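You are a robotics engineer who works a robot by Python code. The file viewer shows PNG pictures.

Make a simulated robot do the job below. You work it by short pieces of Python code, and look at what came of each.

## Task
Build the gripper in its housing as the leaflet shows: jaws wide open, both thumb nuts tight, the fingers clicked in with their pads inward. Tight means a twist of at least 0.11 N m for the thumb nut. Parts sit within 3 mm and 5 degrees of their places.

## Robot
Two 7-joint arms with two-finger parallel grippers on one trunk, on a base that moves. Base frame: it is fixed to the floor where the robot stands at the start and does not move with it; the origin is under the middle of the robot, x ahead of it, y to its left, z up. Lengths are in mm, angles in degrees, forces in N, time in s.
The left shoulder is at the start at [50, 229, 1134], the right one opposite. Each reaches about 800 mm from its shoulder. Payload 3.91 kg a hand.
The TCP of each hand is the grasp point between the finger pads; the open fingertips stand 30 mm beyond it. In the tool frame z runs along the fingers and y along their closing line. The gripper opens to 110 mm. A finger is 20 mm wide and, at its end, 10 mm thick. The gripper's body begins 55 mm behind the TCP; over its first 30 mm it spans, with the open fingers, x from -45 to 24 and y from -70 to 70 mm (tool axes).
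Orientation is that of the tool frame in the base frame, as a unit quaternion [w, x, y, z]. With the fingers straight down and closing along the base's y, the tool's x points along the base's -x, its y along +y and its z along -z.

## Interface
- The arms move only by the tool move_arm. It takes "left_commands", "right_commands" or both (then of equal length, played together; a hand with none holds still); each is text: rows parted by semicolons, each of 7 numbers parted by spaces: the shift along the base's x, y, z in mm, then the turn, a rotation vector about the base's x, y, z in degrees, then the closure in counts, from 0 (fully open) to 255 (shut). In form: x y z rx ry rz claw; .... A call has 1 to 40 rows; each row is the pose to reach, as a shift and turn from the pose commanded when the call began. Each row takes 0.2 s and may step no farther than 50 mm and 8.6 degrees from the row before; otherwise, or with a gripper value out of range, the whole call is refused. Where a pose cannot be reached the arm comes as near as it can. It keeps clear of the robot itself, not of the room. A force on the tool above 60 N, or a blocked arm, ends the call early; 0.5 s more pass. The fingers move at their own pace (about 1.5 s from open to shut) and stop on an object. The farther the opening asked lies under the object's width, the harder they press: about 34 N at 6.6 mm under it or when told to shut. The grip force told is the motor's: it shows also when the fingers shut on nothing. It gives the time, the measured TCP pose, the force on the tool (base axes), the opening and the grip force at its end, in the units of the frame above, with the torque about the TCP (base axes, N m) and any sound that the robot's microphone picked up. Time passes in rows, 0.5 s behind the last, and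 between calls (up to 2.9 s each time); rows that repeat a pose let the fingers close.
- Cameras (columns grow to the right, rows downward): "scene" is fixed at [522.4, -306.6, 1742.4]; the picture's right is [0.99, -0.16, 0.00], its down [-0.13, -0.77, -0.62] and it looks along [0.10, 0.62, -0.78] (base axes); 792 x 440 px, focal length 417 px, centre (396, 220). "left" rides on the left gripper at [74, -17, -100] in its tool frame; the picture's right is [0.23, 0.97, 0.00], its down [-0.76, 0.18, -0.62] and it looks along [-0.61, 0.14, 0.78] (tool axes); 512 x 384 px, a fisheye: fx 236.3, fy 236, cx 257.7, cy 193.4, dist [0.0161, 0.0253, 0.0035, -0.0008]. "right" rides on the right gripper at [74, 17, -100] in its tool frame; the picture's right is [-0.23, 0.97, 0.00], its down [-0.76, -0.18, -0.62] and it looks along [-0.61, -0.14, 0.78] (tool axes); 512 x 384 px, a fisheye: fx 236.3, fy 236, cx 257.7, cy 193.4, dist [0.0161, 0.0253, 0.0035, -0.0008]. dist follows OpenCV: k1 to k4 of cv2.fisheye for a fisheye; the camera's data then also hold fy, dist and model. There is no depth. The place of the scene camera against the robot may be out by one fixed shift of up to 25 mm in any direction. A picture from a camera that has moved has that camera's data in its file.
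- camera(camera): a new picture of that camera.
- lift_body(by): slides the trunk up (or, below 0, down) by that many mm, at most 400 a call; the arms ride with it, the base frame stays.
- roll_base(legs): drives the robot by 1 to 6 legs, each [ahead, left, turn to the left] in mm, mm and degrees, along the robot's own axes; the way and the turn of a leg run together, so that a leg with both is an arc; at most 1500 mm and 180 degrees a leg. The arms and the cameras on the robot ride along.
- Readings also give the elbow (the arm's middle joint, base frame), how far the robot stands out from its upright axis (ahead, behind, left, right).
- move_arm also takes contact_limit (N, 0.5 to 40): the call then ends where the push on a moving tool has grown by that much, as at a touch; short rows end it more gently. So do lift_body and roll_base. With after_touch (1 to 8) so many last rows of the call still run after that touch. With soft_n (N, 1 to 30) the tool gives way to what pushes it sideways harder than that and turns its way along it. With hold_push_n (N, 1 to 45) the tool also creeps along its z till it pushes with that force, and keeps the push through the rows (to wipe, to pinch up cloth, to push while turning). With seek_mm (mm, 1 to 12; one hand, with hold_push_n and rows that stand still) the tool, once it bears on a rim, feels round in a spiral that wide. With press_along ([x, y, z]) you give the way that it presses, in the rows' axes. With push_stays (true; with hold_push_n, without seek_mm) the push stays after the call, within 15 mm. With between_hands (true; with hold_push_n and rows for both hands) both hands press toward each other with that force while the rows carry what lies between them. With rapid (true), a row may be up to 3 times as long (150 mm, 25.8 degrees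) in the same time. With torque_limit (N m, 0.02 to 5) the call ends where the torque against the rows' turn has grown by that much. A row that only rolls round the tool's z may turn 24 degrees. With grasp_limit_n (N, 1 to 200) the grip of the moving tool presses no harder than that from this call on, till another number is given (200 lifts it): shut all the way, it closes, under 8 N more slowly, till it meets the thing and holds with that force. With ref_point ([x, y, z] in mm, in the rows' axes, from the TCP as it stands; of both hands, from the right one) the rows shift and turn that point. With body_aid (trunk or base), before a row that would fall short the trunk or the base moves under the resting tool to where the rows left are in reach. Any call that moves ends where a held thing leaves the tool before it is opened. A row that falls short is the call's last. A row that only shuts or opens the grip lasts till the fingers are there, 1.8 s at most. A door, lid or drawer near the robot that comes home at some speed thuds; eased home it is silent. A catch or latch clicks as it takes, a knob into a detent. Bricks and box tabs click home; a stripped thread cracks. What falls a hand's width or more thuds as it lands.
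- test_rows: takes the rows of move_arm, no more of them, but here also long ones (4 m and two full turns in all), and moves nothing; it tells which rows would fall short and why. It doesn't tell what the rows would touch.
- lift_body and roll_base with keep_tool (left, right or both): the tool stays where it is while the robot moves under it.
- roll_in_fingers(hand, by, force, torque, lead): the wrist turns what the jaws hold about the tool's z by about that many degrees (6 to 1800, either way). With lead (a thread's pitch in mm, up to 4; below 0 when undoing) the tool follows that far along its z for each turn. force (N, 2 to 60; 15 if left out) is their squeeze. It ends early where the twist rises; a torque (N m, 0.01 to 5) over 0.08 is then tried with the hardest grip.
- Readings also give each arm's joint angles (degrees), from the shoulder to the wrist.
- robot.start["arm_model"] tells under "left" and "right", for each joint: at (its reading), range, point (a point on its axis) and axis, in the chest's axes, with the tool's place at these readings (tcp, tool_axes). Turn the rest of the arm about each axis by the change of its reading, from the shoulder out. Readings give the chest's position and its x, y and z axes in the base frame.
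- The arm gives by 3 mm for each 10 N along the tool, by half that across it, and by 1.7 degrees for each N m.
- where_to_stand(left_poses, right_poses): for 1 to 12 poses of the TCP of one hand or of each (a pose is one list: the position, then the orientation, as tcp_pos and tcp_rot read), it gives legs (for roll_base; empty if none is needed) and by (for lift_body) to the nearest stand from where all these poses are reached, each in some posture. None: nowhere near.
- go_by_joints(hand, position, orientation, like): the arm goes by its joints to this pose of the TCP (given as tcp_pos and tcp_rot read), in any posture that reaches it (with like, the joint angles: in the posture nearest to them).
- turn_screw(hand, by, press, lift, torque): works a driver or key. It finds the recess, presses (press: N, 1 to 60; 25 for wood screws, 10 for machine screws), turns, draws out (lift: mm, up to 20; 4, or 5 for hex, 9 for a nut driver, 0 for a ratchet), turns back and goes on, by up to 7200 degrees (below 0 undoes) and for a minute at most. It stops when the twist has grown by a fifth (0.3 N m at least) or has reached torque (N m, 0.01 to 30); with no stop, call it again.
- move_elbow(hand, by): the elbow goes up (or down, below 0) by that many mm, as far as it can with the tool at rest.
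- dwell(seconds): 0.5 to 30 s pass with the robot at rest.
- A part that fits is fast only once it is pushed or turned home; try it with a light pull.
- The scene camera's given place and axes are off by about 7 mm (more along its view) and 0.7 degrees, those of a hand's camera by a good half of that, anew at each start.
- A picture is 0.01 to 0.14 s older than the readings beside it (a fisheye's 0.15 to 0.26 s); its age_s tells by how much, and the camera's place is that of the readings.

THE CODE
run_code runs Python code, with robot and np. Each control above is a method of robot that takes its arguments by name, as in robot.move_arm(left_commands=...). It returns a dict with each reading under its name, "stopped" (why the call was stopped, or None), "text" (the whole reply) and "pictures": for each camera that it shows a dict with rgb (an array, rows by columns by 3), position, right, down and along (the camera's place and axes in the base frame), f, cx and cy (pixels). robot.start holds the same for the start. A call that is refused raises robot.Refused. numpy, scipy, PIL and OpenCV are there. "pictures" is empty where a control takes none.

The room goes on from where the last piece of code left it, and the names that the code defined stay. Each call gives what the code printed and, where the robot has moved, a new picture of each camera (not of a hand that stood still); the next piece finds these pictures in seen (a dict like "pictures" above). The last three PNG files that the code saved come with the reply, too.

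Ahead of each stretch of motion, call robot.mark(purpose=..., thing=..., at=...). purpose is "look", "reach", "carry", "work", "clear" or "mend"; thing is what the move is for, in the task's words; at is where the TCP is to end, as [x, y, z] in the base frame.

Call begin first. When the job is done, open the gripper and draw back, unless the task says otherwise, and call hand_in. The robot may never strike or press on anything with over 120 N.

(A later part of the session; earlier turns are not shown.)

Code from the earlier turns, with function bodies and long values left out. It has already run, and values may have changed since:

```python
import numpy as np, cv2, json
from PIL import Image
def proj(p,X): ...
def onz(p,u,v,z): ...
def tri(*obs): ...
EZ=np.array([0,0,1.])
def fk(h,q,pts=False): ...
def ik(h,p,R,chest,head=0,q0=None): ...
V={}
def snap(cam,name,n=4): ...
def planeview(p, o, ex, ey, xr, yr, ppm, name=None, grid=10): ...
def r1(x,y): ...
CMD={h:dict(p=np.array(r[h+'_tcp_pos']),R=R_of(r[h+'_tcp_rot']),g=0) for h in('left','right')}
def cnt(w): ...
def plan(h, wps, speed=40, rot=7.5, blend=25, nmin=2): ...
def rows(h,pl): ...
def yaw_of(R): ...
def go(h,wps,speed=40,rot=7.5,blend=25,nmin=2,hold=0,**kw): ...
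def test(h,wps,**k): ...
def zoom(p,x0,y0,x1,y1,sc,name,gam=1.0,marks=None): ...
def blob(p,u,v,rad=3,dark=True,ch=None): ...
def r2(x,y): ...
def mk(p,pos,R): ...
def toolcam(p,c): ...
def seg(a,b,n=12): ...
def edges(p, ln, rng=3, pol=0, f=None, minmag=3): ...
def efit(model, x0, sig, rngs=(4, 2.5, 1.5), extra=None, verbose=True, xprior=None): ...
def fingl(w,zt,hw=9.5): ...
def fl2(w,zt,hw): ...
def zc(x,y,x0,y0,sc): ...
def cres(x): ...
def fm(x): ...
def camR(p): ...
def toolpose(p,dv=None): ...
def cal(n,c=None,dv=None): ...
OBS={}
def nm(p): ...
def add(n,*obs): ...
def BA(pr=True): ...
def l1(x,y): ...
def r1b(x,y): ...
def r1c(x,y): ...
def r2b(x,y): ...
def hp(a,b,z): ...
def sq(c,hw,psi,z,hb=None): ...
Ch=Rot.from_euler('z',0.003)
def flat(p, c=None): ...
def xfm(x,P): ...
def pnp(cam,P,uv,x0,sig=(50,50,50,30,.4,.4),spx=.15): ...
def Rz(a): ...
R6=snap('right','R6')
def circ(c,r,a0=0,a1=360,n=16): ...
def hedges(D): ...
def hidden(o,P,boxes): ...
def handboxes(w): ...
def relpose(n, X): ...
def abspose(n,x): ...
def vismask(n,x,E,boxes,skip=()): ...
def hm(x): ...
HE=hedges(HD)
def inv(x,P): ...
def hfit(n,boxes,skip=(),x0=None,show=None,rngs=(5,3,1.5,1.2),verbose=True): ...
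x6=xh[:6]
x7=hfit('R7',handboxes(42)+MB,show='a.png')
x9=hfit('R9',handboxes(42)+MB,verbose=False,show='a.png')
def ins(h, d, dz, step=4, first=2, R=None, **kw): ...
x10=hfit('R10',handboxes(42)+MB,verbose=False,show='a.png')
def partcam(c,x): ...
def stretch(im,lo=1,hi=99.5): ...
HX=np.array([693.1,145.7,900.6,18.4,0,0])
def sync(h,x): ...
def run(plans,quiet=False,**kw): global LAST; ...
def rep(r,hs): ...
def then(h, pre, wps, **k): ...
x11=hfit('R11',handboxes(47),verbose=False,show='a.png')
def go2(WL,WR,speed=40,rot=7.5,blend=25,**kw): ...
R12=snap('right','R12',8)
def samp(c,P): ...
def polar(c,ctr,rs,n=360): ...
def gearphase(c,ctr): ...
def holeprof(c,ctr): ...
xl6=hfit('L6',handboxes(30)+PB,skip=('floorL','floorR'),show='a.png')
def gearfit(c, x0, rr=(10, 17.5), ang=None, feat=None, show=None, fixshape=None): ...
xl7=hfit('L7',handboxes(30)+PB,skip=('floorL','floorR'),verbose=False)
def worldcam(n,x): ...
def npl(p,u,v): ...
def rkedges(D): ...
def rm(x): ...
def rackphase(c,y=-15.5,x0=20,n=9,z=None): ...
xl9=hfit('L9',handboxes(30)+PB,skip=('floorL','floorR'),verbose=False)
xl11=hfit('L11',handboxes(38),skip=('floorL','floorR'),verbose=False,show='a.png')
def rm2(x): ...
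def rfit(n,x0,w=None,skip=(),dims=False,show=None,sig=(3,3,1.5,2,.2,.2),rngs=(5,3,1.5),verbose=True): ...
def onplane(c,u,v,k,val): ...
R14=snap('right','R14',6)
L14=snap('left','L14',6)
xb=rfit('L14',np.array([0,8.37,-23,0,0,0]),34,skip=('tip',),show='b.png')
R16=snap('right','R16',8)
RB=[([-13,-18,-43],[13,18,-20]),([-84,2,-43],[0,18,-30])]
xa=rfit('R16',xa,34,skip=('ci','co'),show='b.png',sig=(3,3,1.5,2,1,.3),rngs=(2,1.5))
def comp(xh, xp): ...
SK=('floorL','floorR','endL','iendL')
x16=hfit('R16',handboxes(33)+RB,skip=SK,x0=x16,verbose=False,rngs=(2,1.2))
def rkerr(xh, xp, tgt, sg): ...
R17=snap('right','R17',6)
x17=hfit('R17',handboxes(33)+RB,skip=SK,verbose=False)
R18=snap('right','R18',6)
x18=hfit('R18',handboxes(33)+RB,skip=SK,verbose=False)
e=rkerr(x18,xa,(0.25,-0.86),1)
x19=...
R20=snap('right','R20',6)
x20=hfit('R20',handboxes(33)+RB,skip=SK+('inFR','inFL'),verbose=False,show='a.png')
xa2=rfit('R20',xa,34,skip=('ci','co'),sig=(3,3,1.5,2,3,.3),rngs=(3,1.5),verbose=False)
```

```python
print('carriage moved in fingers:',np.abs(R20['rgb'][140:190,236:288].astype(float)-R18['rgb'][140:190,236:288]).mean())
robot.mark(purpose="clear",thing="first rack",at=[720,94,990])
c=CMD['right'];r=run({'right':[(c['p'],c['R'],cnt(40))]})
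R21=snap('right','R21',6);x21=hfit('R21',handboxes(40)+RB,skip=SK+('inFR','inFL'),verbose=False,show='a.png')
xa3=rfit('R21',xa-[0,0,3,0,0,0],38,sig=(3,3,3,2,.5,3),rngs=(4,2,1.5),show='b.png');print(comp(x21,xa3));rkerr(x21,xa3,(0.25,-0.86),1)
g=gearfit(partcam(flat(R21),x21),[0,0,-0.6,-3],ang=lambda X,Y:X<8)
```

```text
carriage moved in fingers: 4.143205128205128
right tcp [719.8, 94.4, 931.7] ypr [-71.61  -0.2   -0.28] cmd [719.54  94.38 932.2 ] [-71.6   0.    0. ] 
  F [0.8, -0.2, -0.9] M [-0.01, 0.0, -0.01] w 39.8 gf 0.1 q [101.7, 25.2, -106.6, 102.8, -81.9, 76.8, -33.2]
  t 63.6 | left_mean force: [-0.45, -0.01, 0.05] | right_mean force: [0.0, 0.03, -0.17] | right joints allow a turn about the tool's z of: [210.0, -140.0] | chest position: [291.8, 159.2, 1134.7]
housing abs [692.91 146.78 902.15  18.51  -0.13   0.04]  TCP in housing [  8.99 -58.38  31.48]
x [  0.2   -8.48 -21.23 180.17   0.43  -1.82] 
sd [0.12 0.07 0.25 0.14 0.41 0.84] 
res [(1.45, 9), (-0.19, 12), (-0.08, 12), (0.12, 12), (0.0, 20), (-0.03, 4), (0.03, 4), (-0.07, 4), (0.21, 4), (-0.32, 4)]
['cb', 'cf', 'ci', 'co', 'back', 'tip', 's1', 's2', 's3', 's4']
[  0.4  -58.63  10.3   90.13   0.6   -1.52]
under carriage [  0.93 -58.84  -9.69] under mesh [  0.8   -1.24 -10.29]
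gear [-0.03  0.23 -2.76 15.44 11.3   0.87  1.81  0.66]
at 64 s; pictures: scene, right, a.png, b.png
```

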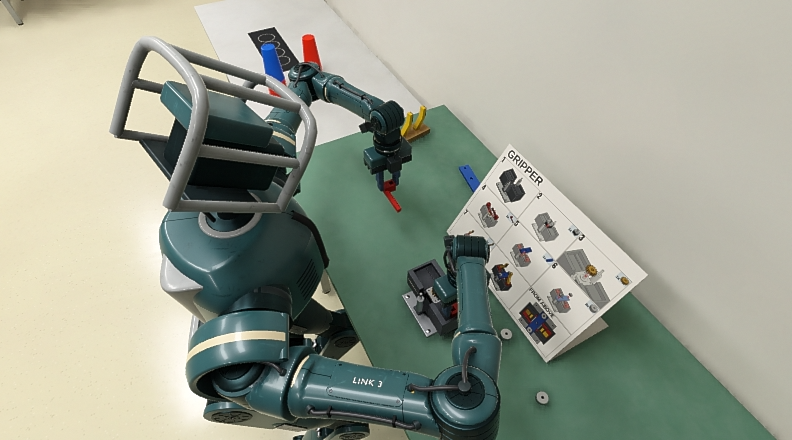

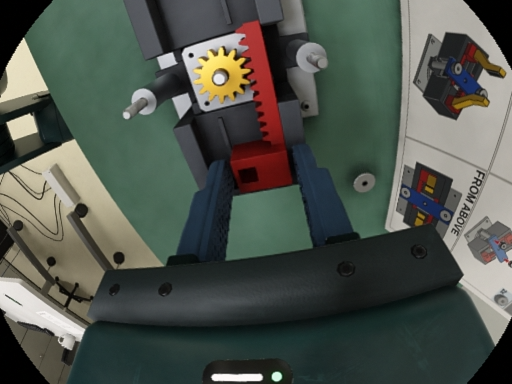

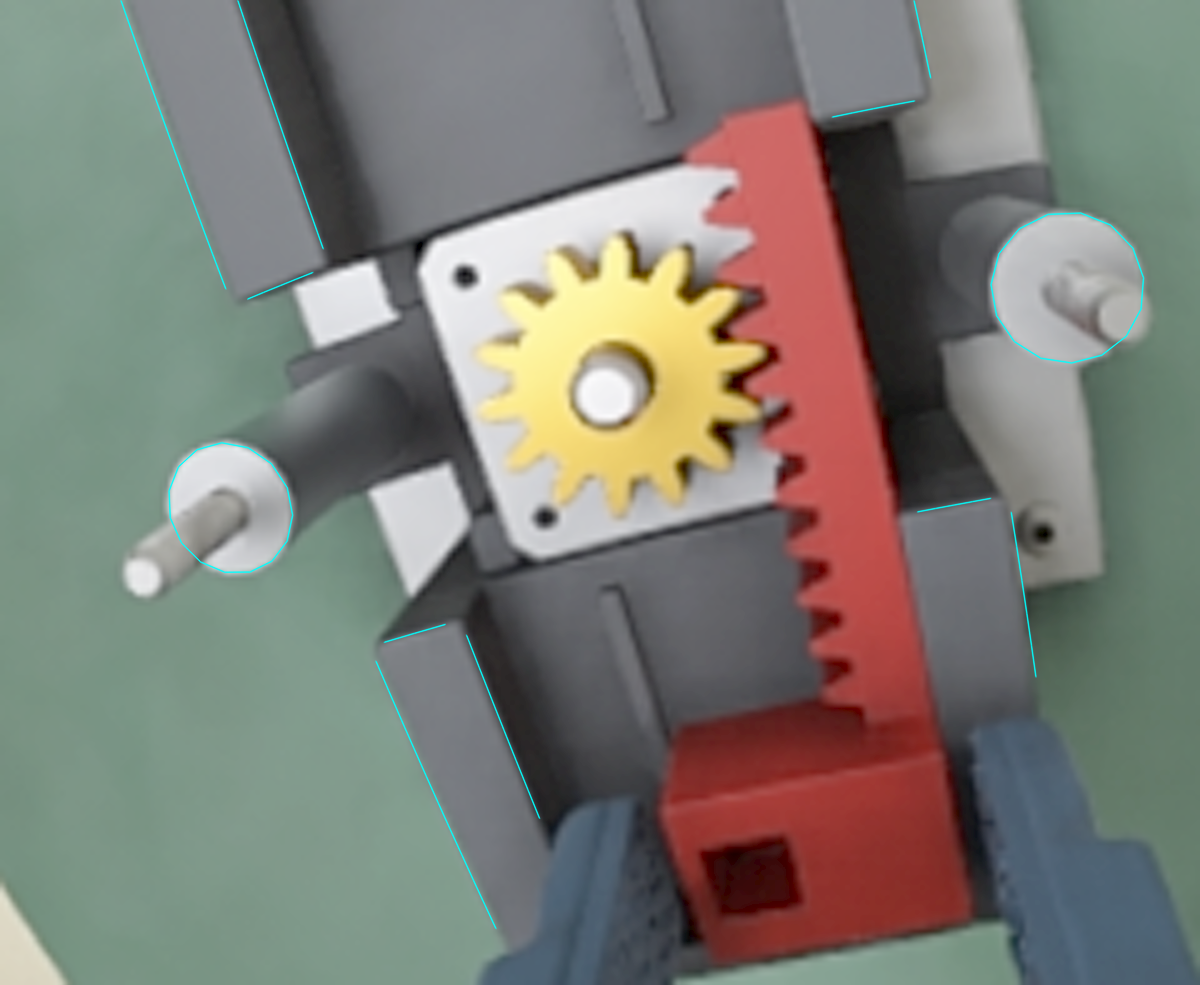

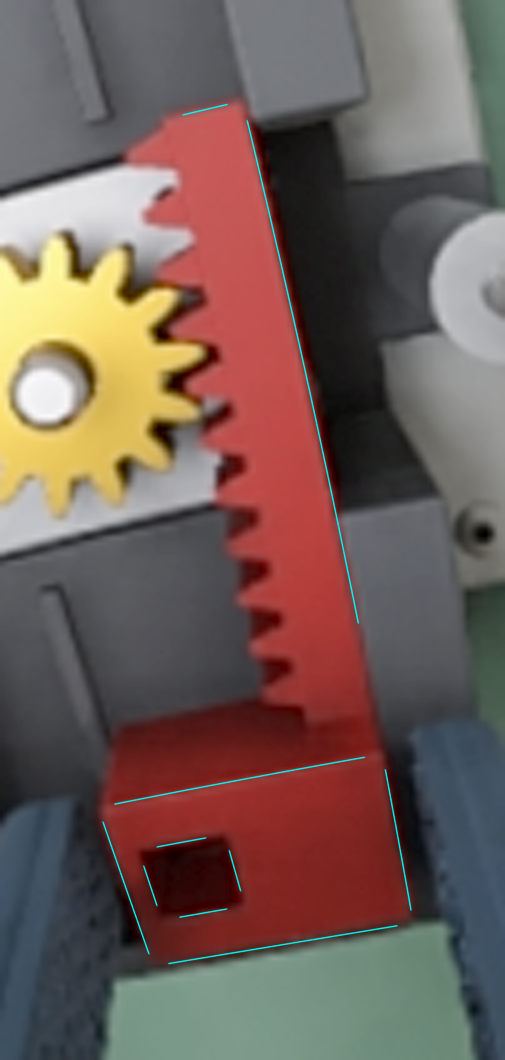

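```python
R21=snap('right','R21',16);hc=partcam(flat(R21),x21)
def gam(im,g=.55): return (255*(np.clip(im,0,255)/255.)**g).astype(np.uint8)
Image.fromarray(gam(planeview(hc,[0,-46.6,0],[1,0,0],[0,0,-1],(-30,35),(-20,25),20,None,5))).save('a.png')
Image.fromarray(gam(planeview(hc,[0,0,-11.9],[1,0,0],[0,-1,0],(-30,35),(-35,60),12,None,5))).save('b.png')
pc=partcam(flat(R14),np.array([0.4,-8.58,-22.0,179.96,0,0]))
Image.fromarray(gam(planeview(pc,[12,0,0],[0,-1,0],[0,0,-1],(-20,35),(-10,35),20,None,5))).save('c.png')
```

```text
at 64 s; pictures: a.png, b.png, c.png
```

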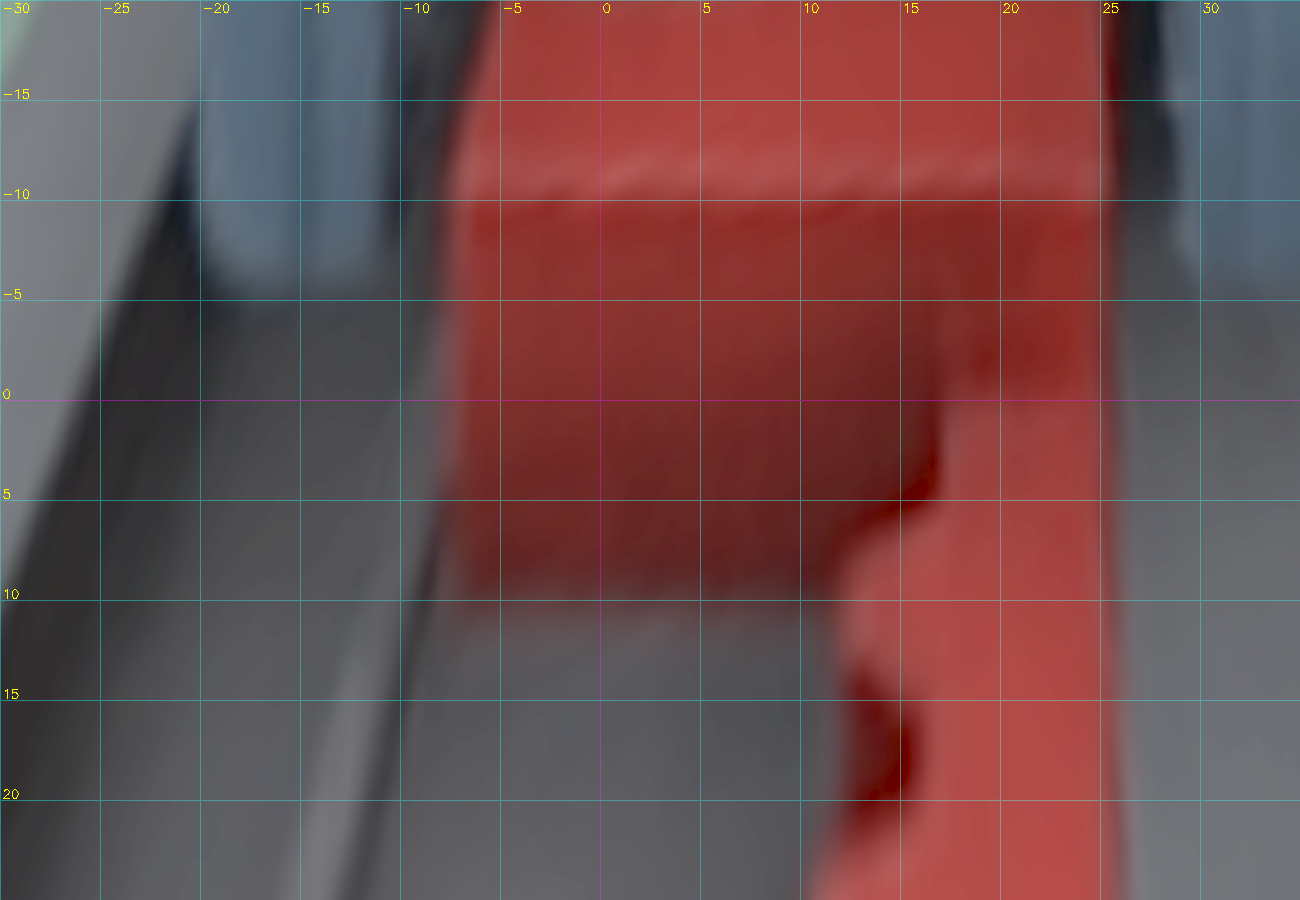

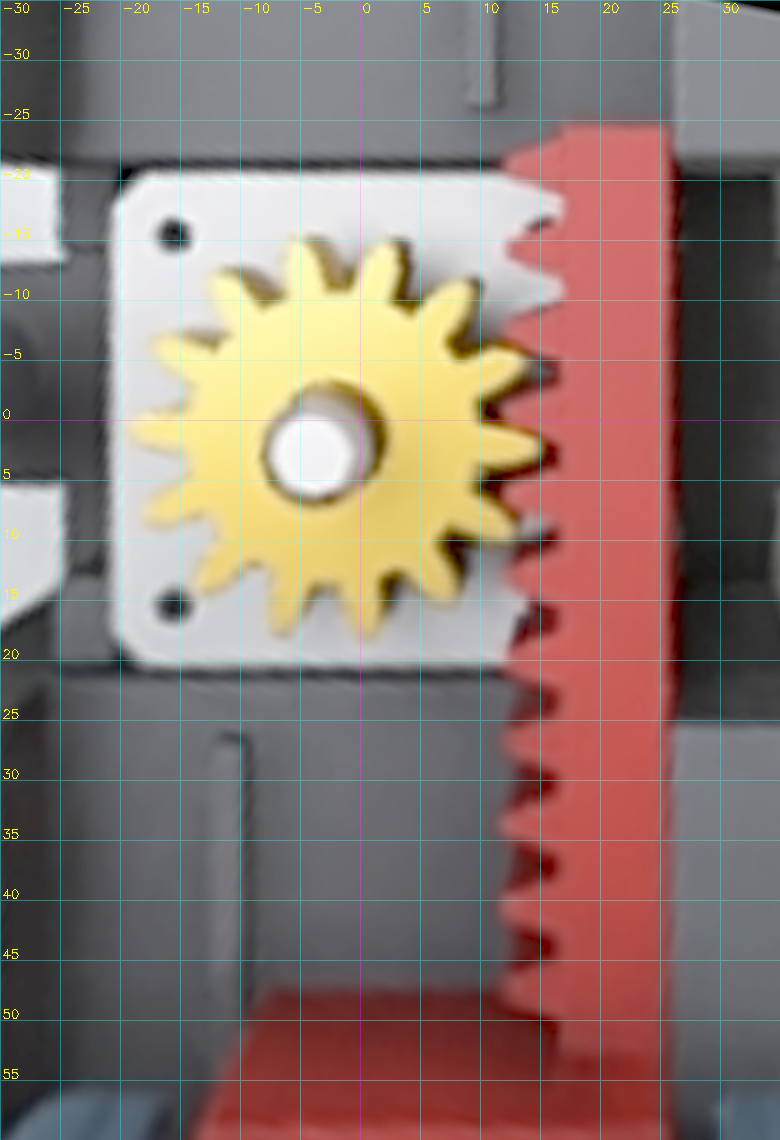

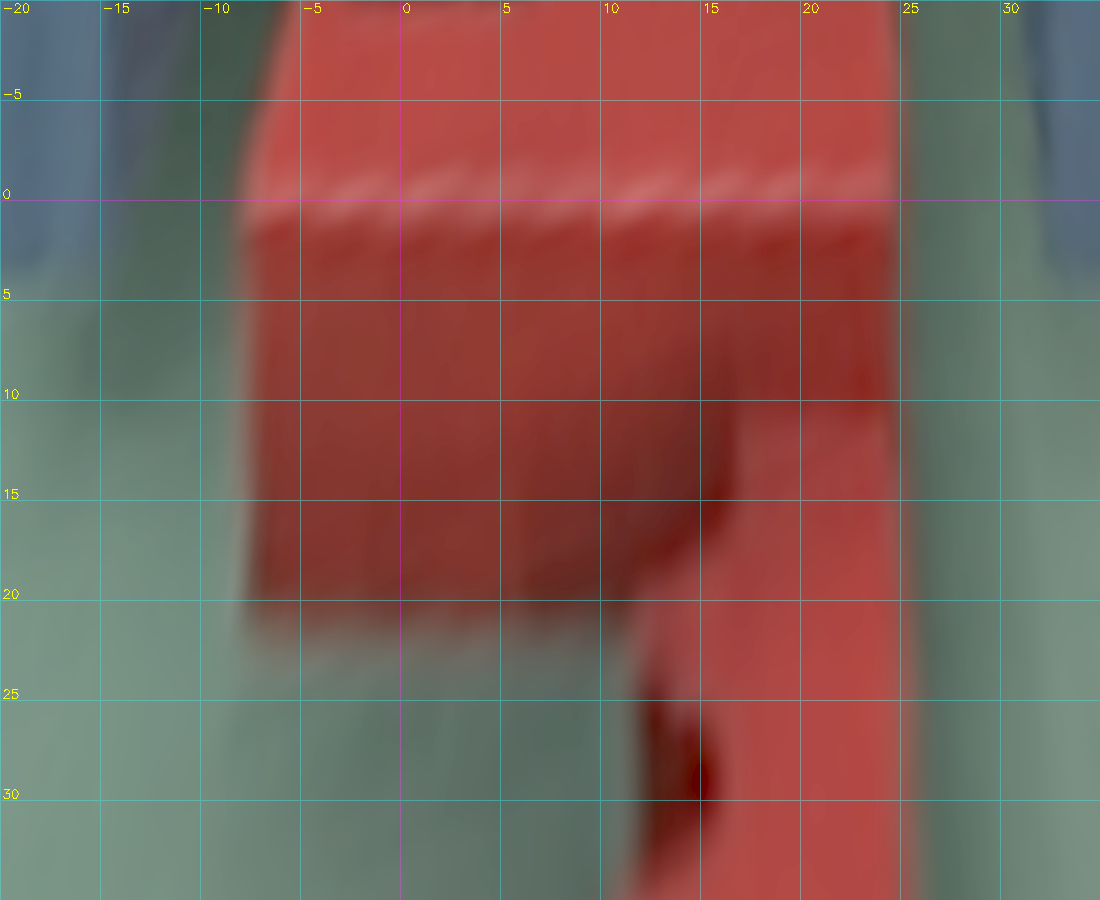

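```python
add('nut2',blob(R12,360.5,129.5,3));N2=tri(*[(cal(v),*uv) for v,uv in OBS['nut2'].items()]);print(N2)
N1=tri((worldcam('R21',x21),*blob(R21,364,183,3)[1:]),(worldcam('R16',x16),*blob(R16,360,173,3)[1:]),(worldcam('R6',x6),*blob(R6,359,202.5,3)[1:]),(cal('R1'),*OBS['nut1']['R1']),(cal('S0'),*OBS['nut1']['S0']),(cal('R0'),*OBS['nut1']['R0']));print(N1)
N1=N1[0];N2=N2[0]
robot.mark(purpose="carry",thing="second rack",at=xfm(HX,[-8.7,59.5,32]).round(1).tolist())
cR=CMD['right'];tL=xfm(HX,[-8.7,59.5,50])
r=go2([(tL+[-5,20,40],-71.6,None),(tL+[0,0,25],-71.6,None),(tL,-71.6,None)],
      [(cR['p']+[0,0,65],None,None),([N2[0]-10,N2[1]+10,975],0,46),([N2[0],N2[1],900],10,46)],speed=35,rot=8,blend=20)
L15=snap('left','L15',10);R22=snap('right','R22',8)
LB=[([-12,-18,-44],[14,18,-21]),([0,-18,-44],[85,-2,-31])]
RB1=lambda x:[(np.minimum(*xfm(x,[[-9,-72,-11],[26,-45,11]])),np.maximum(*xfm(x,[[-9,-72,-11],[26,-45,11]])))]
SKL=('floorL','floorR','inFR','iendR')
xl15=hfit('L15',handboxes(33)+LB+RB1(relpose('L15',HX)),skip=SKL,show='a.png',x0=relpose('L15',HX+[0,2,-2.5,0,0,0]))
xb=rfit('L15',xb,34,skip=('tip',),show='b.png',rngs=(2,1.5))
```

```text
(array([ 865.96, -105.2 ,  837.47]), [0.4, 0.25, 0.57, 0.85])
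(array([836.64,  43.15, 837.82]), [0.36, 0.55, 0.58, 0.6, 0.21, 0.41])
left tcp [667.0, 201.4, 946.3] ypr [-71.45  -0.04  -0.25] cmd [666.06 199.41 950.6 ] [-71.6   0.    0. ] 
  F [-0.4, 1.0, -0.3] M [0.02, -0.02, 0.02] w 32.8 gf 33.4 q [84.2, 23.9, -83.6, 111.4, 86.6, -95.7, 15.5]
right tcp [866.6, -104.5, 899.6] ypr [ 9.98  0.02 -0.23] cmd [ 865.96 -105.2   900.  ] [10.  0.  0.] 
  F [0.6, -0.2, -1.3] M [-0.02, 0.02, -0.01] w 45.8 gf 0.1 q [91.6, 37.1, -102.0, 68.4, -84.8, 80.4, -159.0]
  t 67.0 | left joints allow a turn about the tool's z of: [180.0, -160.0] | right joints allow a turn about the tool's z of: [330.0, -10.0] | chest position: [291.8, 159.2, 1135.2]
x [ 59.96   7.49 -50.24  89.45  -0.11  -0.1 ] 
sd [0.18 0.23 0.46 0.19 0.2  0.2 ] 
res [(0.1, 9), (-0.01, 12), (-0.04, 8), (0.12, 3), (-0.09, 6), (-0.13, 3)]
['endL', 'iendL', 'outFL', 'inFL', 'outNL', 'postN']
housing abs [692.49 146.68 895.09  18.04   0.    -0.05]  TCP in housing [-7.97 59.8  50.36]
x [  2.92   9.13 -23.99   0.96   0.04  -0.02] 
sd [0.35 0.14 0.54 0.47 0.19 0.2 ] 
res [(-0.21, 12), (0.02, 12), (0.06, 12), (0.09, 10), (0.37, 4), (0.71, 4), (0.13, 4), (-0.44, 4)]
['cb', 'cf', 'ci', 'co', 's1', 's2', 's3', 's4']
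at 67 s; pictures: scene, right, left, a.png, b.png
```

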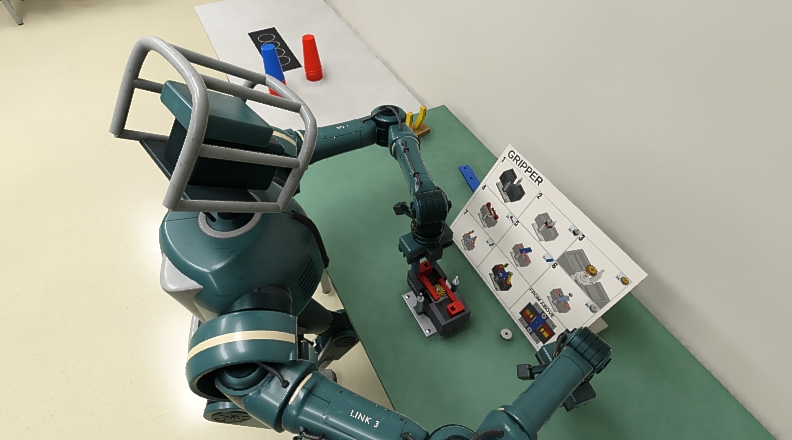

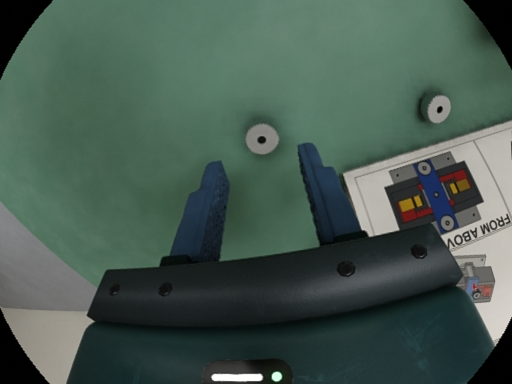

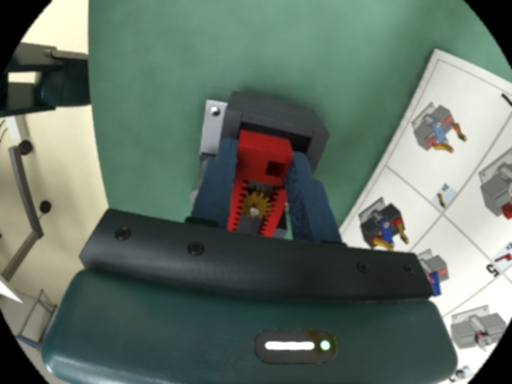

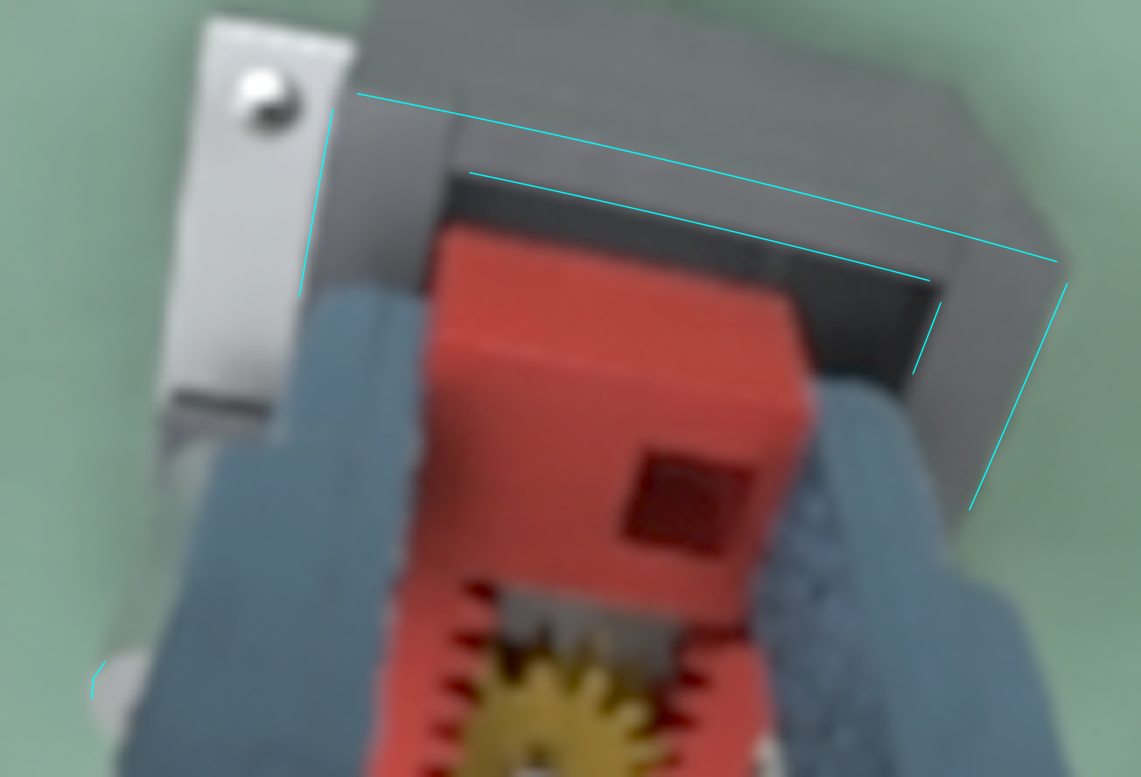

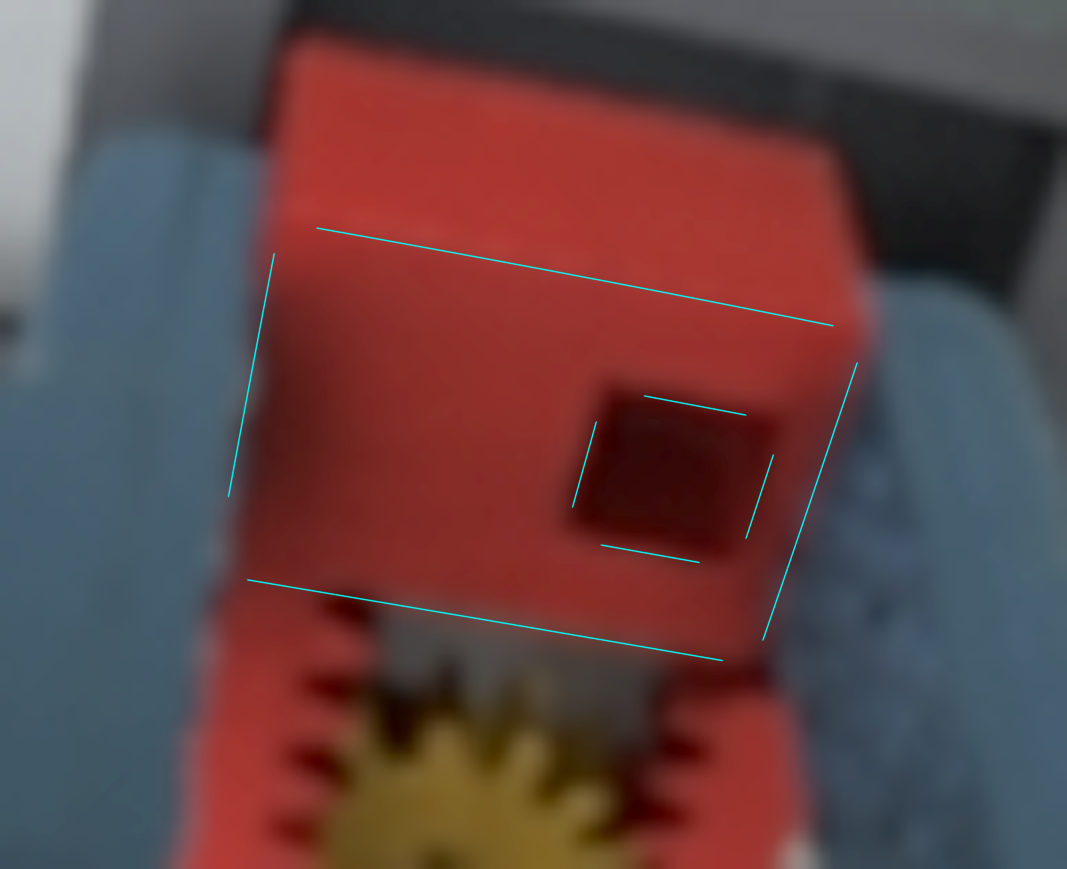

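```python
HV={'R6':x6,'R7':x7,'R9':x9,'R10':x10,'R11':x11,'R16':x16,'R21':x21,'L6':xl6,'L7':xl7,'L9':xl9,'L11':xl11}
HCM={n:partcam(flat(V[n]),x) for n,x in HV.items()}
# plate
def pm(x):
    A,B,z=x;o=[]
    for n in('L6','L7','L9','L11'):
        o+=[(HCM[n],seg([-A,20,z],[-A,B-2,z])),(HCM[n],seg([-A,-B+2,z],[-A,-35,z],6)),(HCM[n],seg([-A+2,B,z],[-42,B,z],6)),(HCM[n],seg([-A+2,-B,z],[-42,-B,z],6))]
    o+=[(HCM[n],seg([A,20,z],[A,B-2,z])) for n in('R6','R11')]+[(HCM[n],seg([A,-B+2,z],[A,-30,z])) for n in('R16','R21')]
    return o
xp=efit(pm,[61,61,-73.5],[2,2,3],(3,1.5))
A,B,z=xp
HE.update(plNL=seg([-A,20,z],[-A,B-2,z]),plLN=seg([-A+2,B,z],[-46,B,z],6))
def tm(x):
    o=[(HCM[n],circ([x[0],x[1],x[2]],x[3],n=12)) for n in('R16','R21')]
    o+=[(HCM[n],circ([-x[4],x[7],x[5]],x[6],n=12)) for n in('R16','R21')]+[(HCM[n],circ([-x[4],x[7],x[5]],x[6],190,330,n=6)) for n in('R6','R7','R9','R10')]+[(HCM[n],circ([x[4],x[7],x[5]],x[6],220,350,n=6)) for n in('R6','R7','R9','R10')]
    return o
xt=efit(tm,[0,0,7.3,2.7,48,24,2.2,0],[.3,.3,1,.5,.2,2,.5,.1],(2,1.2))
hc=partcam(flat(L15),xl15)
zoom(hc,185,85,335,245,8,'a.png',.65,[HE['plNL'],HE['plLN'],circ(xt[:3],xt[3]),circ([0,0,-.6],16,n=30),HE['endL'],HE['iendL'],HE['outFL'],HE['inFL'],HE['outNL'],HE['inNL'],HE['inFR'],HE['gapFR']])
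```

```text
x [ 61.17  61.28 -71.96] 
sd [0.05 0.09 0.28] 
res [(-0.15, 12), (0.2, 6), (0.11, 6), (0.13, 6), (-0.2, 12), (0.2, 6), (0.01, 6), (0.13, 6), (-0.1, 12), (0.4, 6), (-0.04, 6), (-0.13, 6), (-0.0, 12), (0.25, 6), (0.01, 6), (-0.02, 6), (0.19, 12), (-0.21, 12), (-0.21, 12), (-0.11, 12)]
x [-0.05  0.03  7.42  2.79 48.07 22.37  2.05 -0.01] 
sd [0.16 0.13 0.78 0.06 0.1  0.15 0.06 0.07] 
res [(0.01, 12), (-0.04, 12), (-0.0, 12), (0.02, 12), (0.19, 6), (0.43, 6), (-0.13, 6), (-0.04, 6), (-0.15, 6), (0.03, 6), (-0.04, 6), (-0.14, 6)]
at 67 s; pictures: a.png
```

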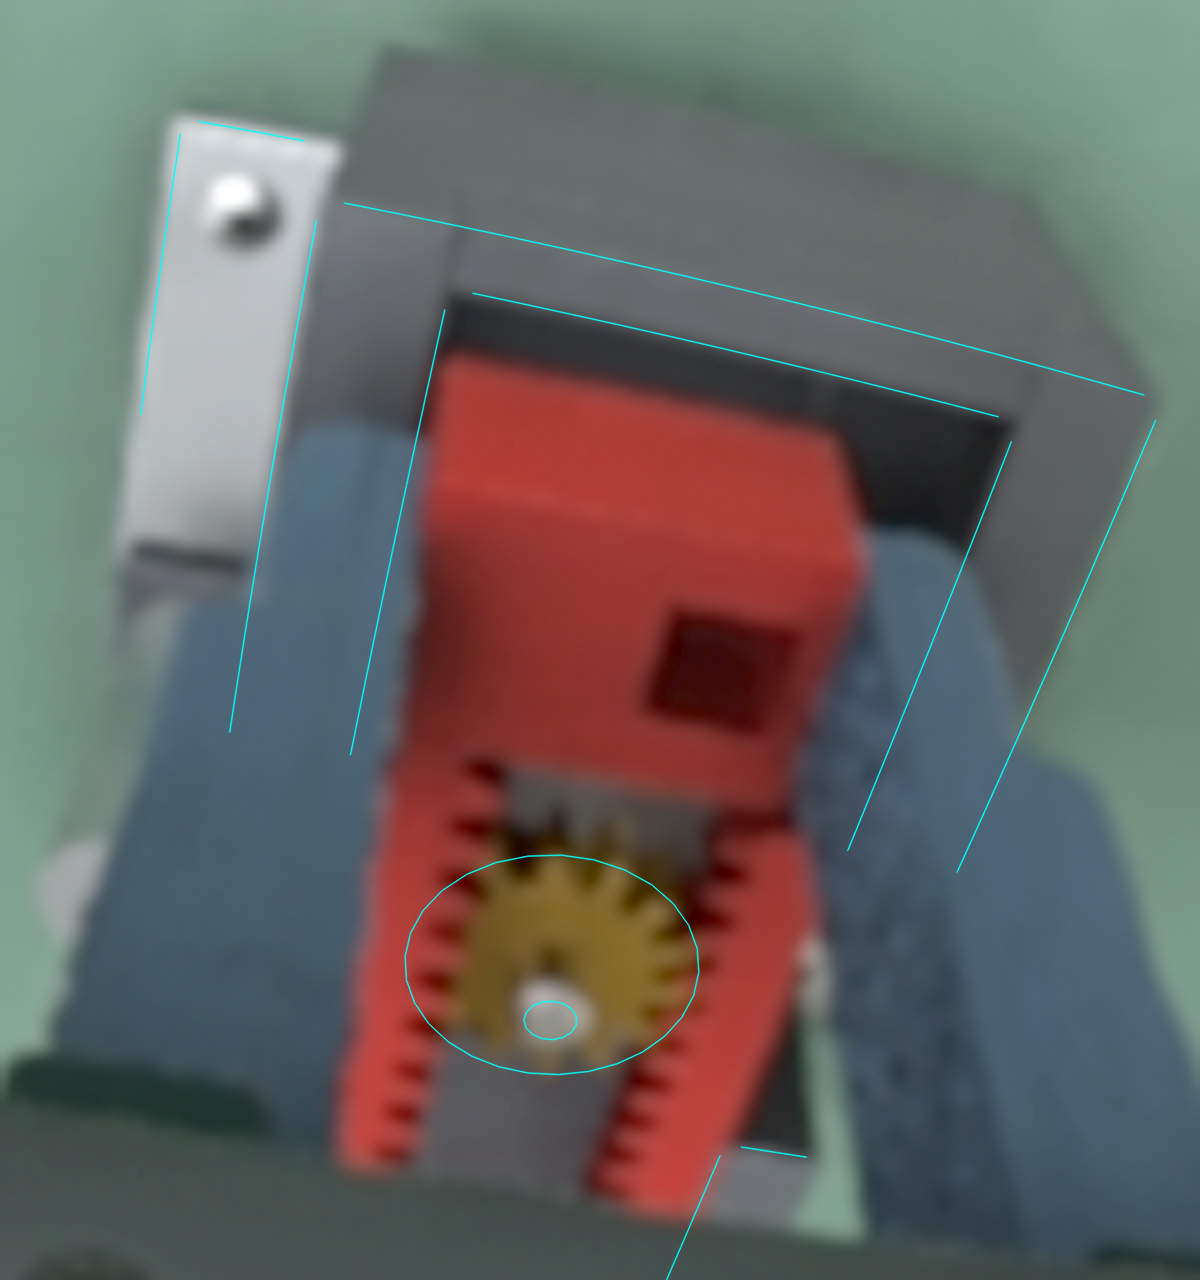

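```python
def gaps(c,P,rad=2.6):
    # image places of the dark tooth gaps near the model points P (1-D along the bar)
    out=[]
    for p,d in P:
        ss=np.arange(-3.2,3.21,.1);nn=np.cross(EZ,d);I=samp(c,p+ss[None,:,None]*d+np.array([-.7,0,.7])[:,None,None]*nn)[...,0].mean(0)
        I=I-np.polyval(np.polyfit(ss[[0,-1]],I[[0,-1]],1),ss)*0.5
        ph=np.angle((-(I-I.mean())*np.exp(1j*ss)).sum());out.append(ph)
    return np.array(out)
def hfit2(n,x0,pts=()):
    c=flat(V[n]);M=vismask(n,x0,HE,handboxes(33)+LB+RB1(x0),SKL+('outFR','endR','gapNR','inNR','outNR'));M['gapFR']=np.array([0,1,1,1,0],bool)
    x=x0
    for it in range(3):
        hc=partcam(c,x);P=[(np.array([15.6,-58.7+57.6+6.283*k,-.5]),np.array([0,1.,0])) for k in(3,2,-2,-3,-4)]
        d=gaps(hc,P);UV=proj(hc,np.array([p+e*dd for (p,e),dd in zip(P,d)]));PP=np.array([p for p,_ in P])
        mdl=lambda x:[(c,xfm(x,HE[k][m])) for k,m in M.items()]+[(c,xfm(x,seg([25.7,-19,-.3],[25.7,5,-.3])))]
        ex=lambda x:(proj(c,xfm(x,PP))-UV)[:,1]/0.4
        x=efit(mdl,x,[3,3,3,.4,.35,.35],(2,),extra=ex,xprior=relpose(n,HX+[0,2,-2.5,0,0.2,0]),verbose=it==2)
    print(list(M),'rack1 gaps',gaps(partcam(c,x),P));print('abs',abspose(n,x),'TCP in housing',inv(x,[0,0,0]))
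    return x
xl15=hfit2('L15',xl15)
for n in('L14','L15'):
  for z in(-21,-22,-23,-24):
    c=flat(V[n]);s_=onz(c,*proj(flat(L14),[1.16,8.65,-21.95]),z);pc=partcam(c,np.r_[s_,0,0,0])
    d=gaps(pc,[(np.array([57.6+6.283*k,-15.3,-10.5]),np.array([1.,0,0])) for k in range(-5,4)])
    m=edges(pc,seg([-12,-20,-21],[-12,5,-21]),3)
    print(n,z,s_,d,np.polyfit(np.arange(9)*6.283,d,1)*[100,1],'bottom',np.mean([onplane(pc,*u,0,-12)[2] for u in m[0]]).round(2))
```

```text
x [ 59.49   7.68 -49.11  89.63   0.46  -0.1 ] 
sd [0.16 0.12 0.25 0.12 0.13 0.17] 
res [(-0.1, 11), (-0.01, 12), (0.32, 8), (0.52, 3), (-0.25, 8), (0.01, 3), (0.1, 12), (0.57, 6), (0.21, 3), (-0.2, 12)]
['endL', 'iendL', 'outFL', 'inFL', 'outNL', 'postN', 'plNL', 'plLN', 'gapFR'] rack1 gaps [-0.04 -0.25 -0.26 -0.4  -0.34]
abs [692.52 147.18 896.22  18.22   0.57  -0.04] TCP in housing [-8.45 59.36 49.14]
L14 -21 [  0.58   8.43 -21.  ] [0.96 1.   0.94 1.11 1.11 1.27 1.21 1.76 0.88] [0.71 0.96] bottom -20.46
L14 -22 [  1.19   8.66 -22.  ] [1.13 1.2  1.21 1.42 1.49 1.67 1.64 2.09 1.13] [1.   1.19] bottom -20.83
L14 -23 [  1.8    8.89 -23.  ] [1.3  1.4  1.48 1.72 1.85 2.07 2.06 2.45 1.38] [1.31 1.42] bottom -21.23
L14 -24 [  2.41   9.12 -24.  ] [1.46 1.61 1.74 2.03 2.19 2.46 2.48 2.82 1.61] [1.62 1.64] bottom -21.61
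L15 -21 [  0.58   8.43 -21.  ] [1.09 1.05 0.99 1.08 1.11 1.25 1.18 1.73 0.88] [0.47 1.03] bottom -21.66
L15 -22 [  1.19   8.66 -22.  ] [1.25 1.25 1.29 1.38 1.5  1.66 1.61 2.06 1.15] [0.77 1.27] bottom -22.09
L15 -23 [  1.8    8.89 -23.  ] [1.41 1.47 1.58 1.67 1.87 2.09 2.03 2.4  1.41] [1.09 1.5 ] bottom -22.47
L15 -24 [  2.41   9.12 -24.  ] [1.57 1.68 1.85 1.97 2.2  2.51 2.46 2.76 1.66] [1.42 1.72] bottom -22.88
at 67 s; pictures: none, as the robot has not moved
```

```python
def sock(c,x):
    pc=partcam(c,x);g=np.arange(-7.5,7.51,.1);X,Y=np.meshgrid(g,g);I=samp(pc,np.dstack([X,Y,0*X]))[...,0];lo=np.percentile(I,10);hi=np.percentile(I,70)
    w=1/(1+np.exp((I-(lo+hi)/2)/((hi-lo)*.08)));return proj(pc,[(w*X).sum()/w.sum(),(w*Y).sum()/w.sum(),0]),np.sqrt(w.sum()*.01)
for n,x0_,zs in(('L12',[-1.02,8.87,-62.85,.26,0,0],(-62,-63,-64,-65)),('L13',[0.28,9,-26.46,0,0,0],(-23,-24,-25,-26)),('L14',[1.16,8.65,-21.95,0,0,0],(-20,-21,-22,-23))):
  c=flat(V[n]);u,sz=sock(c,np.array(x0_));print(n,sz,toolpose(V[n])[0],yaw_of(toolpose(V[n])[1]))
  for z in zs:
    s_=onz(c,*u,z);pc=partcam(c,np.r_[s_,x0_[3],0,0])
    d=gaps(pc,[(np.array([57.6+6.283*k+.6,-15.3,-10]),np.array([1.,0,0])) for k in range(-5,2)])+.6
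    print('  ',z,s_,d,np.polyfit(np.arange(7)*6.283,d,1)*[100,1])
def fkw(h,q,ch): a_,b_=fk(h,q);return Ch.apply(a_)+ch
print(fkw('left',[76.8,108.3,-87.5,106.6,91.0,-79.1,78.0],[291.9,159.4,1132.9]),fkw('left',[77.3,106.5,-95.3,105.4,88.8,-72.2,78.7],[291.8,159.2,1134.7]),fkw('left',[77.0,106.5,-95.7,105.3,88.8,-71.6,78.7],[291.8,159.2,1134.7]))
print(fkw('left',[84.2,23.9,-83.6,111.4,86.6,-95.7,15.5],[291.8,159.2,1135.2]),xfm(HX,inv(xl15,[0,0,0])))
print(fkw('left',[86.2,13.6,-85.0,99.0,87.0,-94.3,48.9],[292.6,159.2,1134]),xfm(HX,inv(xl6,[0,0,0])))
print(fkw('left',[83.4,13.9,-86.9,99.2,83.9,-92.2,48.7],[292.5,159.2,1133.9]),xfm(HX,inv(xl9,[0,0,0])))
```

```text
L12 9.611186 [558.5  720.59 906.41] [79.88 -0.1  -0.06]
   -62 [ -1.23   8.86 -62.  ] [-0.01 -0.13 -0.09 -0.21 -0.28 -0.44 -0.62] [-1.5   0.03]
   -63 [ -0.78   9.03 -63.  ] [ 0.11  0.05  0.1   0.03 -0.   -0.13 -0.25] [-0.87  0.15]
   -64 [ -0.34   9.21 -64.  ] [0.23 0.21 0.29 0.25 0.26 0.19 0.11] [-0.26  0.27]
   -65 [  0.11   9.38 -65.  ] [0.35 0.38 0.49 0.48 0.51 0.49 0.45] [0.31 0.39]
L13 9.851691 [557.97 718.97 867.54] [80.04 -0.01  0.11]
   -23 [ -1.6    8.61 -23.  ] [-0.17 -0.26 -0.6  -0.74 -0.8  -1.14 -1.34] [-3.1  -0.14]
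   -24 [ -1.01   8.84 -24.  ] [-0.   -0.06 -0.32 -0.45 -0.45 -0.69 -0.89] [-2.29  0.02]
   -25 [ -0.43   9.06 -25.  ] [ 0.15  0.12 -0.06 -0.15 -0.13 -0.25 -0.42] [-1.44  0.17]
   -26 [  0.15   9.29 -26.  ] [0.3  0.33 0.17 0.15 0.18 0.15 0.04] [-0.63  0.31]
L14 10.9011135 [555.94 719.5  862.76] [80.04 -0.04  0.02]
   -20 [  0.31   9.52 -20.  ] [0.2  0.26 0.05 0.17 0.12 0.2  0.14] [-0.13  0.19]
   -21 [  0.92   9.77 -21.  ] [0.35 0.47 0.28 0.47 0.45 0.63 0.58] [0.66 0.34]
   -22 [  1.53  10.01 -22.  ] [0.51 0.69 0.5  0.78 0.78 1.02 1.01] [1.4  0.49]
   -23 [  2.14  10.25 -23.  ] [0.67 0.89 0.74 1.08 1.13 1.4  1.44] [2.11 0.65]
[558.46 718.92 905.86] [557.48 717.34 865.97] [556.05 717.57 862.75]
[666.94 199.57 946.51] [666.34 199.35 949.74]
[693.43 145.54 948.63] [692.35 144.07 951.62]
[692.42 146.58 920.85] [691.82 146.09 923.31]
at 67 s; pictures: none, as the robot has not moved
```

```python
xb=np.array([1.4,8.35,-21.3,0,0,0])
def rkerr2(xh):
    A=inv(xh,xfm(xb,[0,0,-10]));B=inv(xh,xfm(xb,[57.6,0,-10]));print('carriage',A,'mesh',B)
    return np.array([(A[0]+B[0])/2+0.3,B[1]-0.8,min(A[2],B[2])-10.7])
e=rkerr2(xl15);print(e);sync('left',xl15)
r=go('left',[(CMD['left']['p']+Rz(18.4).apply([-e[0],-e[1],2.2-e[2]]),-71.8,None)],speed=10,hold=1)
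L16=snap('left','L16',10);xl16=hfit2('L16',xl15+[0,0,e[2]-2.2,0,0,0]+np.r_[e[1]*-1,e[0],0,0,0,0]);e=rkerr2(xl16);print(e)
hc=partcam(flat(L16),xl16)
OV=[HE['plNL'],HE['plLN'],circ(xt[:3],xt[3]),HE['endL'],HE['iendL'],HE['outFL'],HE['inFL'],HE['outNL'],HE['gapFR']]
zoom(hc,185,85,335,245,8,'a.png',.65,OV)
```

```text
carriage [ 0.16 58.06 17.91] mesh [ 0.53  0.46 17.82]
[ 0.64 -0.34  7.12]
left tcp [665.2, 200.6, 943.0] ypr [-71.45  -0.04  -0.25] cmd [665.63 199.47 944.83] [-71.8   0.    0. ] 
  F [0.5, -0.3, -0.5] M [0.0, 0.0, 0.02] w 32.8 gf 33.7 q [83.7, 24.1, -83.9, 111.7, 86.1, -95.4, 15.6]
  t 67.9 | left joints allow a turn about the tool's z of: [180.0, -160.0] | chest position: [291.8, 159.2, 1135.2]
x [ 60.05   8.62 -44.21  89.64   0.43  -0.23] 
sd [0.17 0.13 0.24 0.12 0.14 0.18] 
res [(-0.11, 15), (-0.01, 12), (0.32, 8), (0.31, 3), (-0.41, 6), (-0.19, 3), (0.1, 12), (0.89, 6), (0.42, 3), (-0.19, 12)]
['endL', 'iendL', 'outFL', 'inFL', 'outNL', 'postN', 'plNL', 'plLN', 'gapFR'] rack1 gaps [-0.11 -0.07 -0.12 -0.14 -1.09]
abs [693.29 146.79 897.42  18.28   0.48  -0.21] TCP in housing [-9.33 59.81 44.38]
carriage [-0.73 58.59 13.14] mesh [-0.37  0.99 12.91]
[-0.25  0.19  2.21]
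at 68 s; pictures: scene, left, a.png
```

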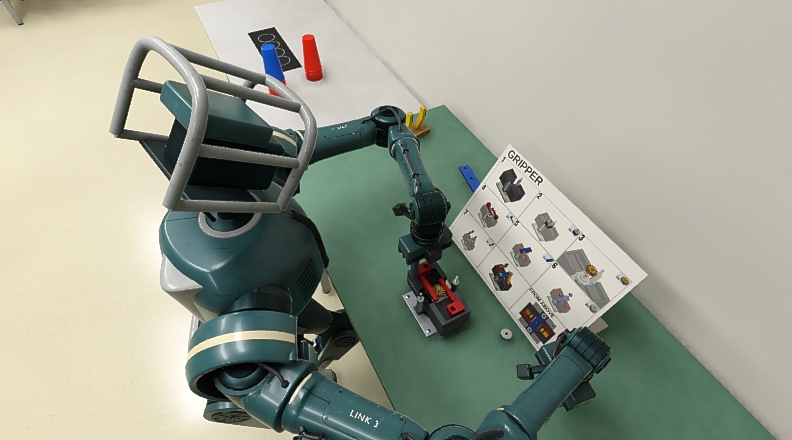

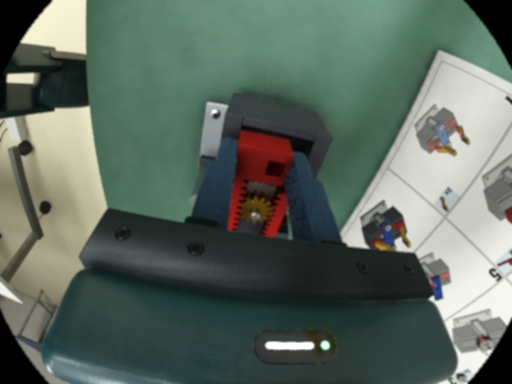

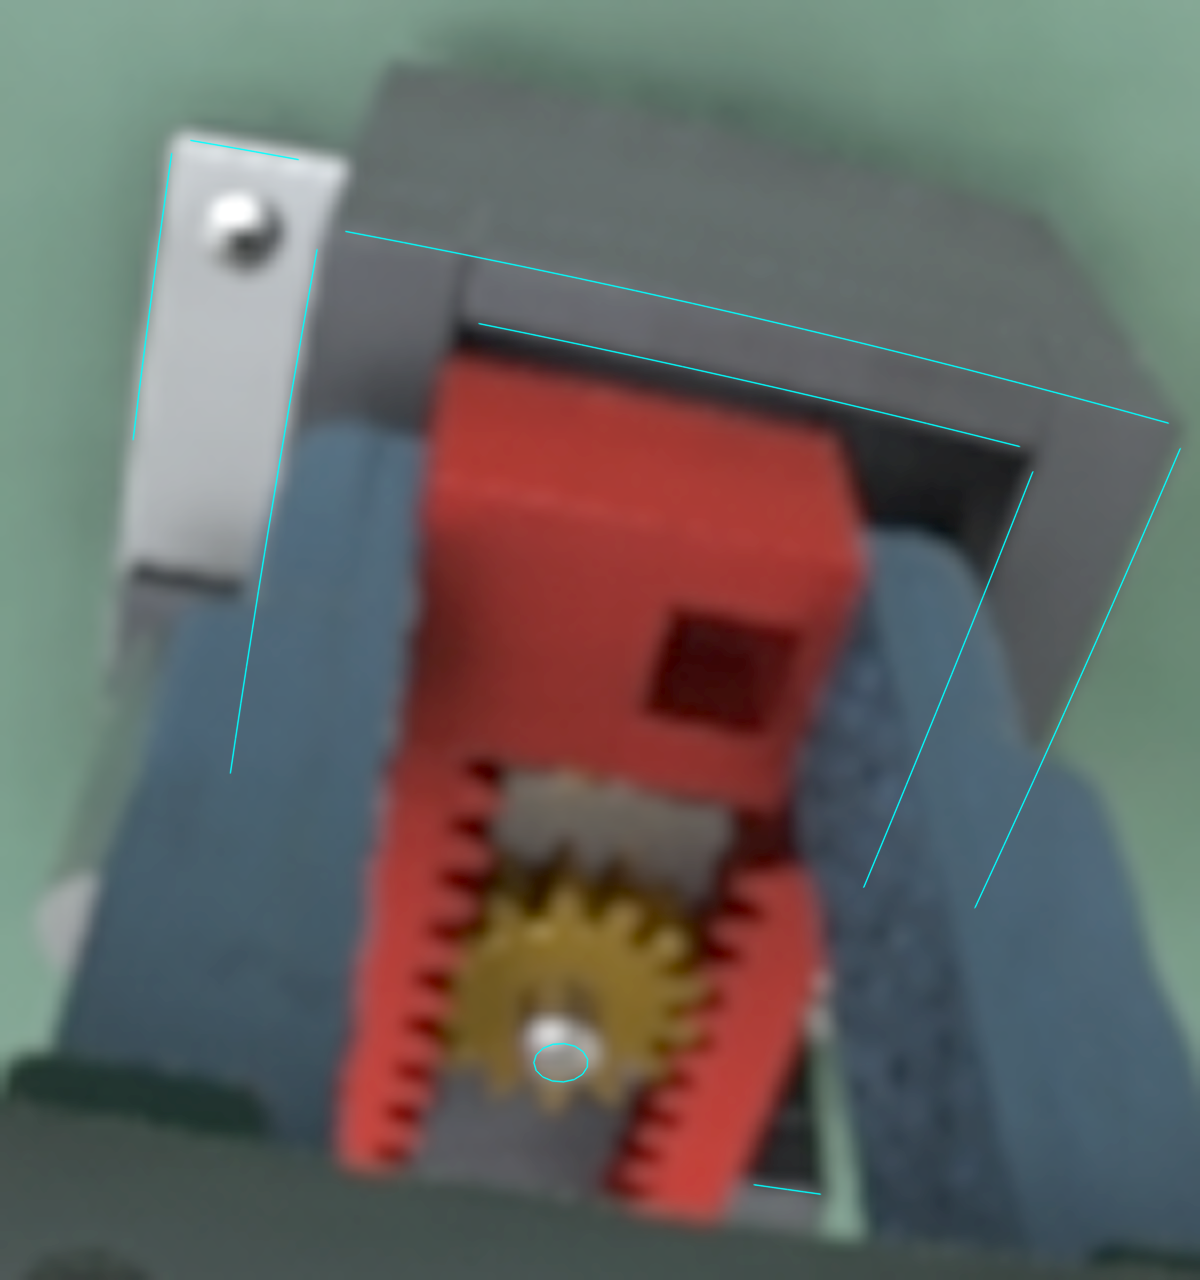

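```python
sync('left',xl16)
r=ins('left',Rz(18.4).apply([0.35,-0.15,0]),-15,step=1.5,first=1,contact_limit=2.5)
dz=xfm(HX,inv(xl16,[0,0,0]))[2]-(r['left_tcp_pos'][2]+2.5)
L17=snap('left','L17',10);xl17=hfit2('L17',xl16+[0,0,dz,0,0,0]);e=rkerr2(xl17);print(e)
zoom(partcam(flat(L17),xl17),185,85,335,245,8,'a.png',.65,OV)
```

```text
left tcp [666.3, 200.9, 931.2] ypr [-71.45  -0.04  -0.25] cmd [665.75 199.48 931.18] [-71.8   0.    0. ] 
  F [-0.2, 1.0, 0.1] M [0.01, -0.03, 0.0] w 32.8 gf 34.1 q [82.7, 24.2, -84.7, 111.5, 84.7, -94.5, 15.2]
  t 70.3 | left joints allow a turn about the tool's z of: [180.0, -160.0] | chest position: [291.8, 159.2, 1135.2] | stopped in row 9 (left hand): the force on the tool changed by as much as was asked; the commanded pose now lies on the row's line, as far along as the tool got
x [ 59.9    7.34 -33.04  89.47   0.36   0.06] 
sd [0.16 0.15 0.27 0.13 0.13 0.15] 
res [(-0.39, 11), (0.02, 12), (1.03, 6), (0.66, 3), (-0.24, 5), (0.1, 12), (0.28, 6), (None, 0), (-0.24, 12)]
['endL', 'iendL', 'outFL', 'inFL', 'outNL', 'plNL', 'plLN', 'gapFR'] rack1 gaps [ 0.09 -0.09 -0.71 -0.54  0.87]
abs [693.65 146.76 900.33  18.06   0.46   0.01] TCP in housing [-8.09 59.86 32.93]
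carriage [ 0.46 58.51  1.69] mesh [0.99 0.91 1.75]
[ 1.03  0.11 -9.01]
at 70 s; pictures: scene, left, a.png
```

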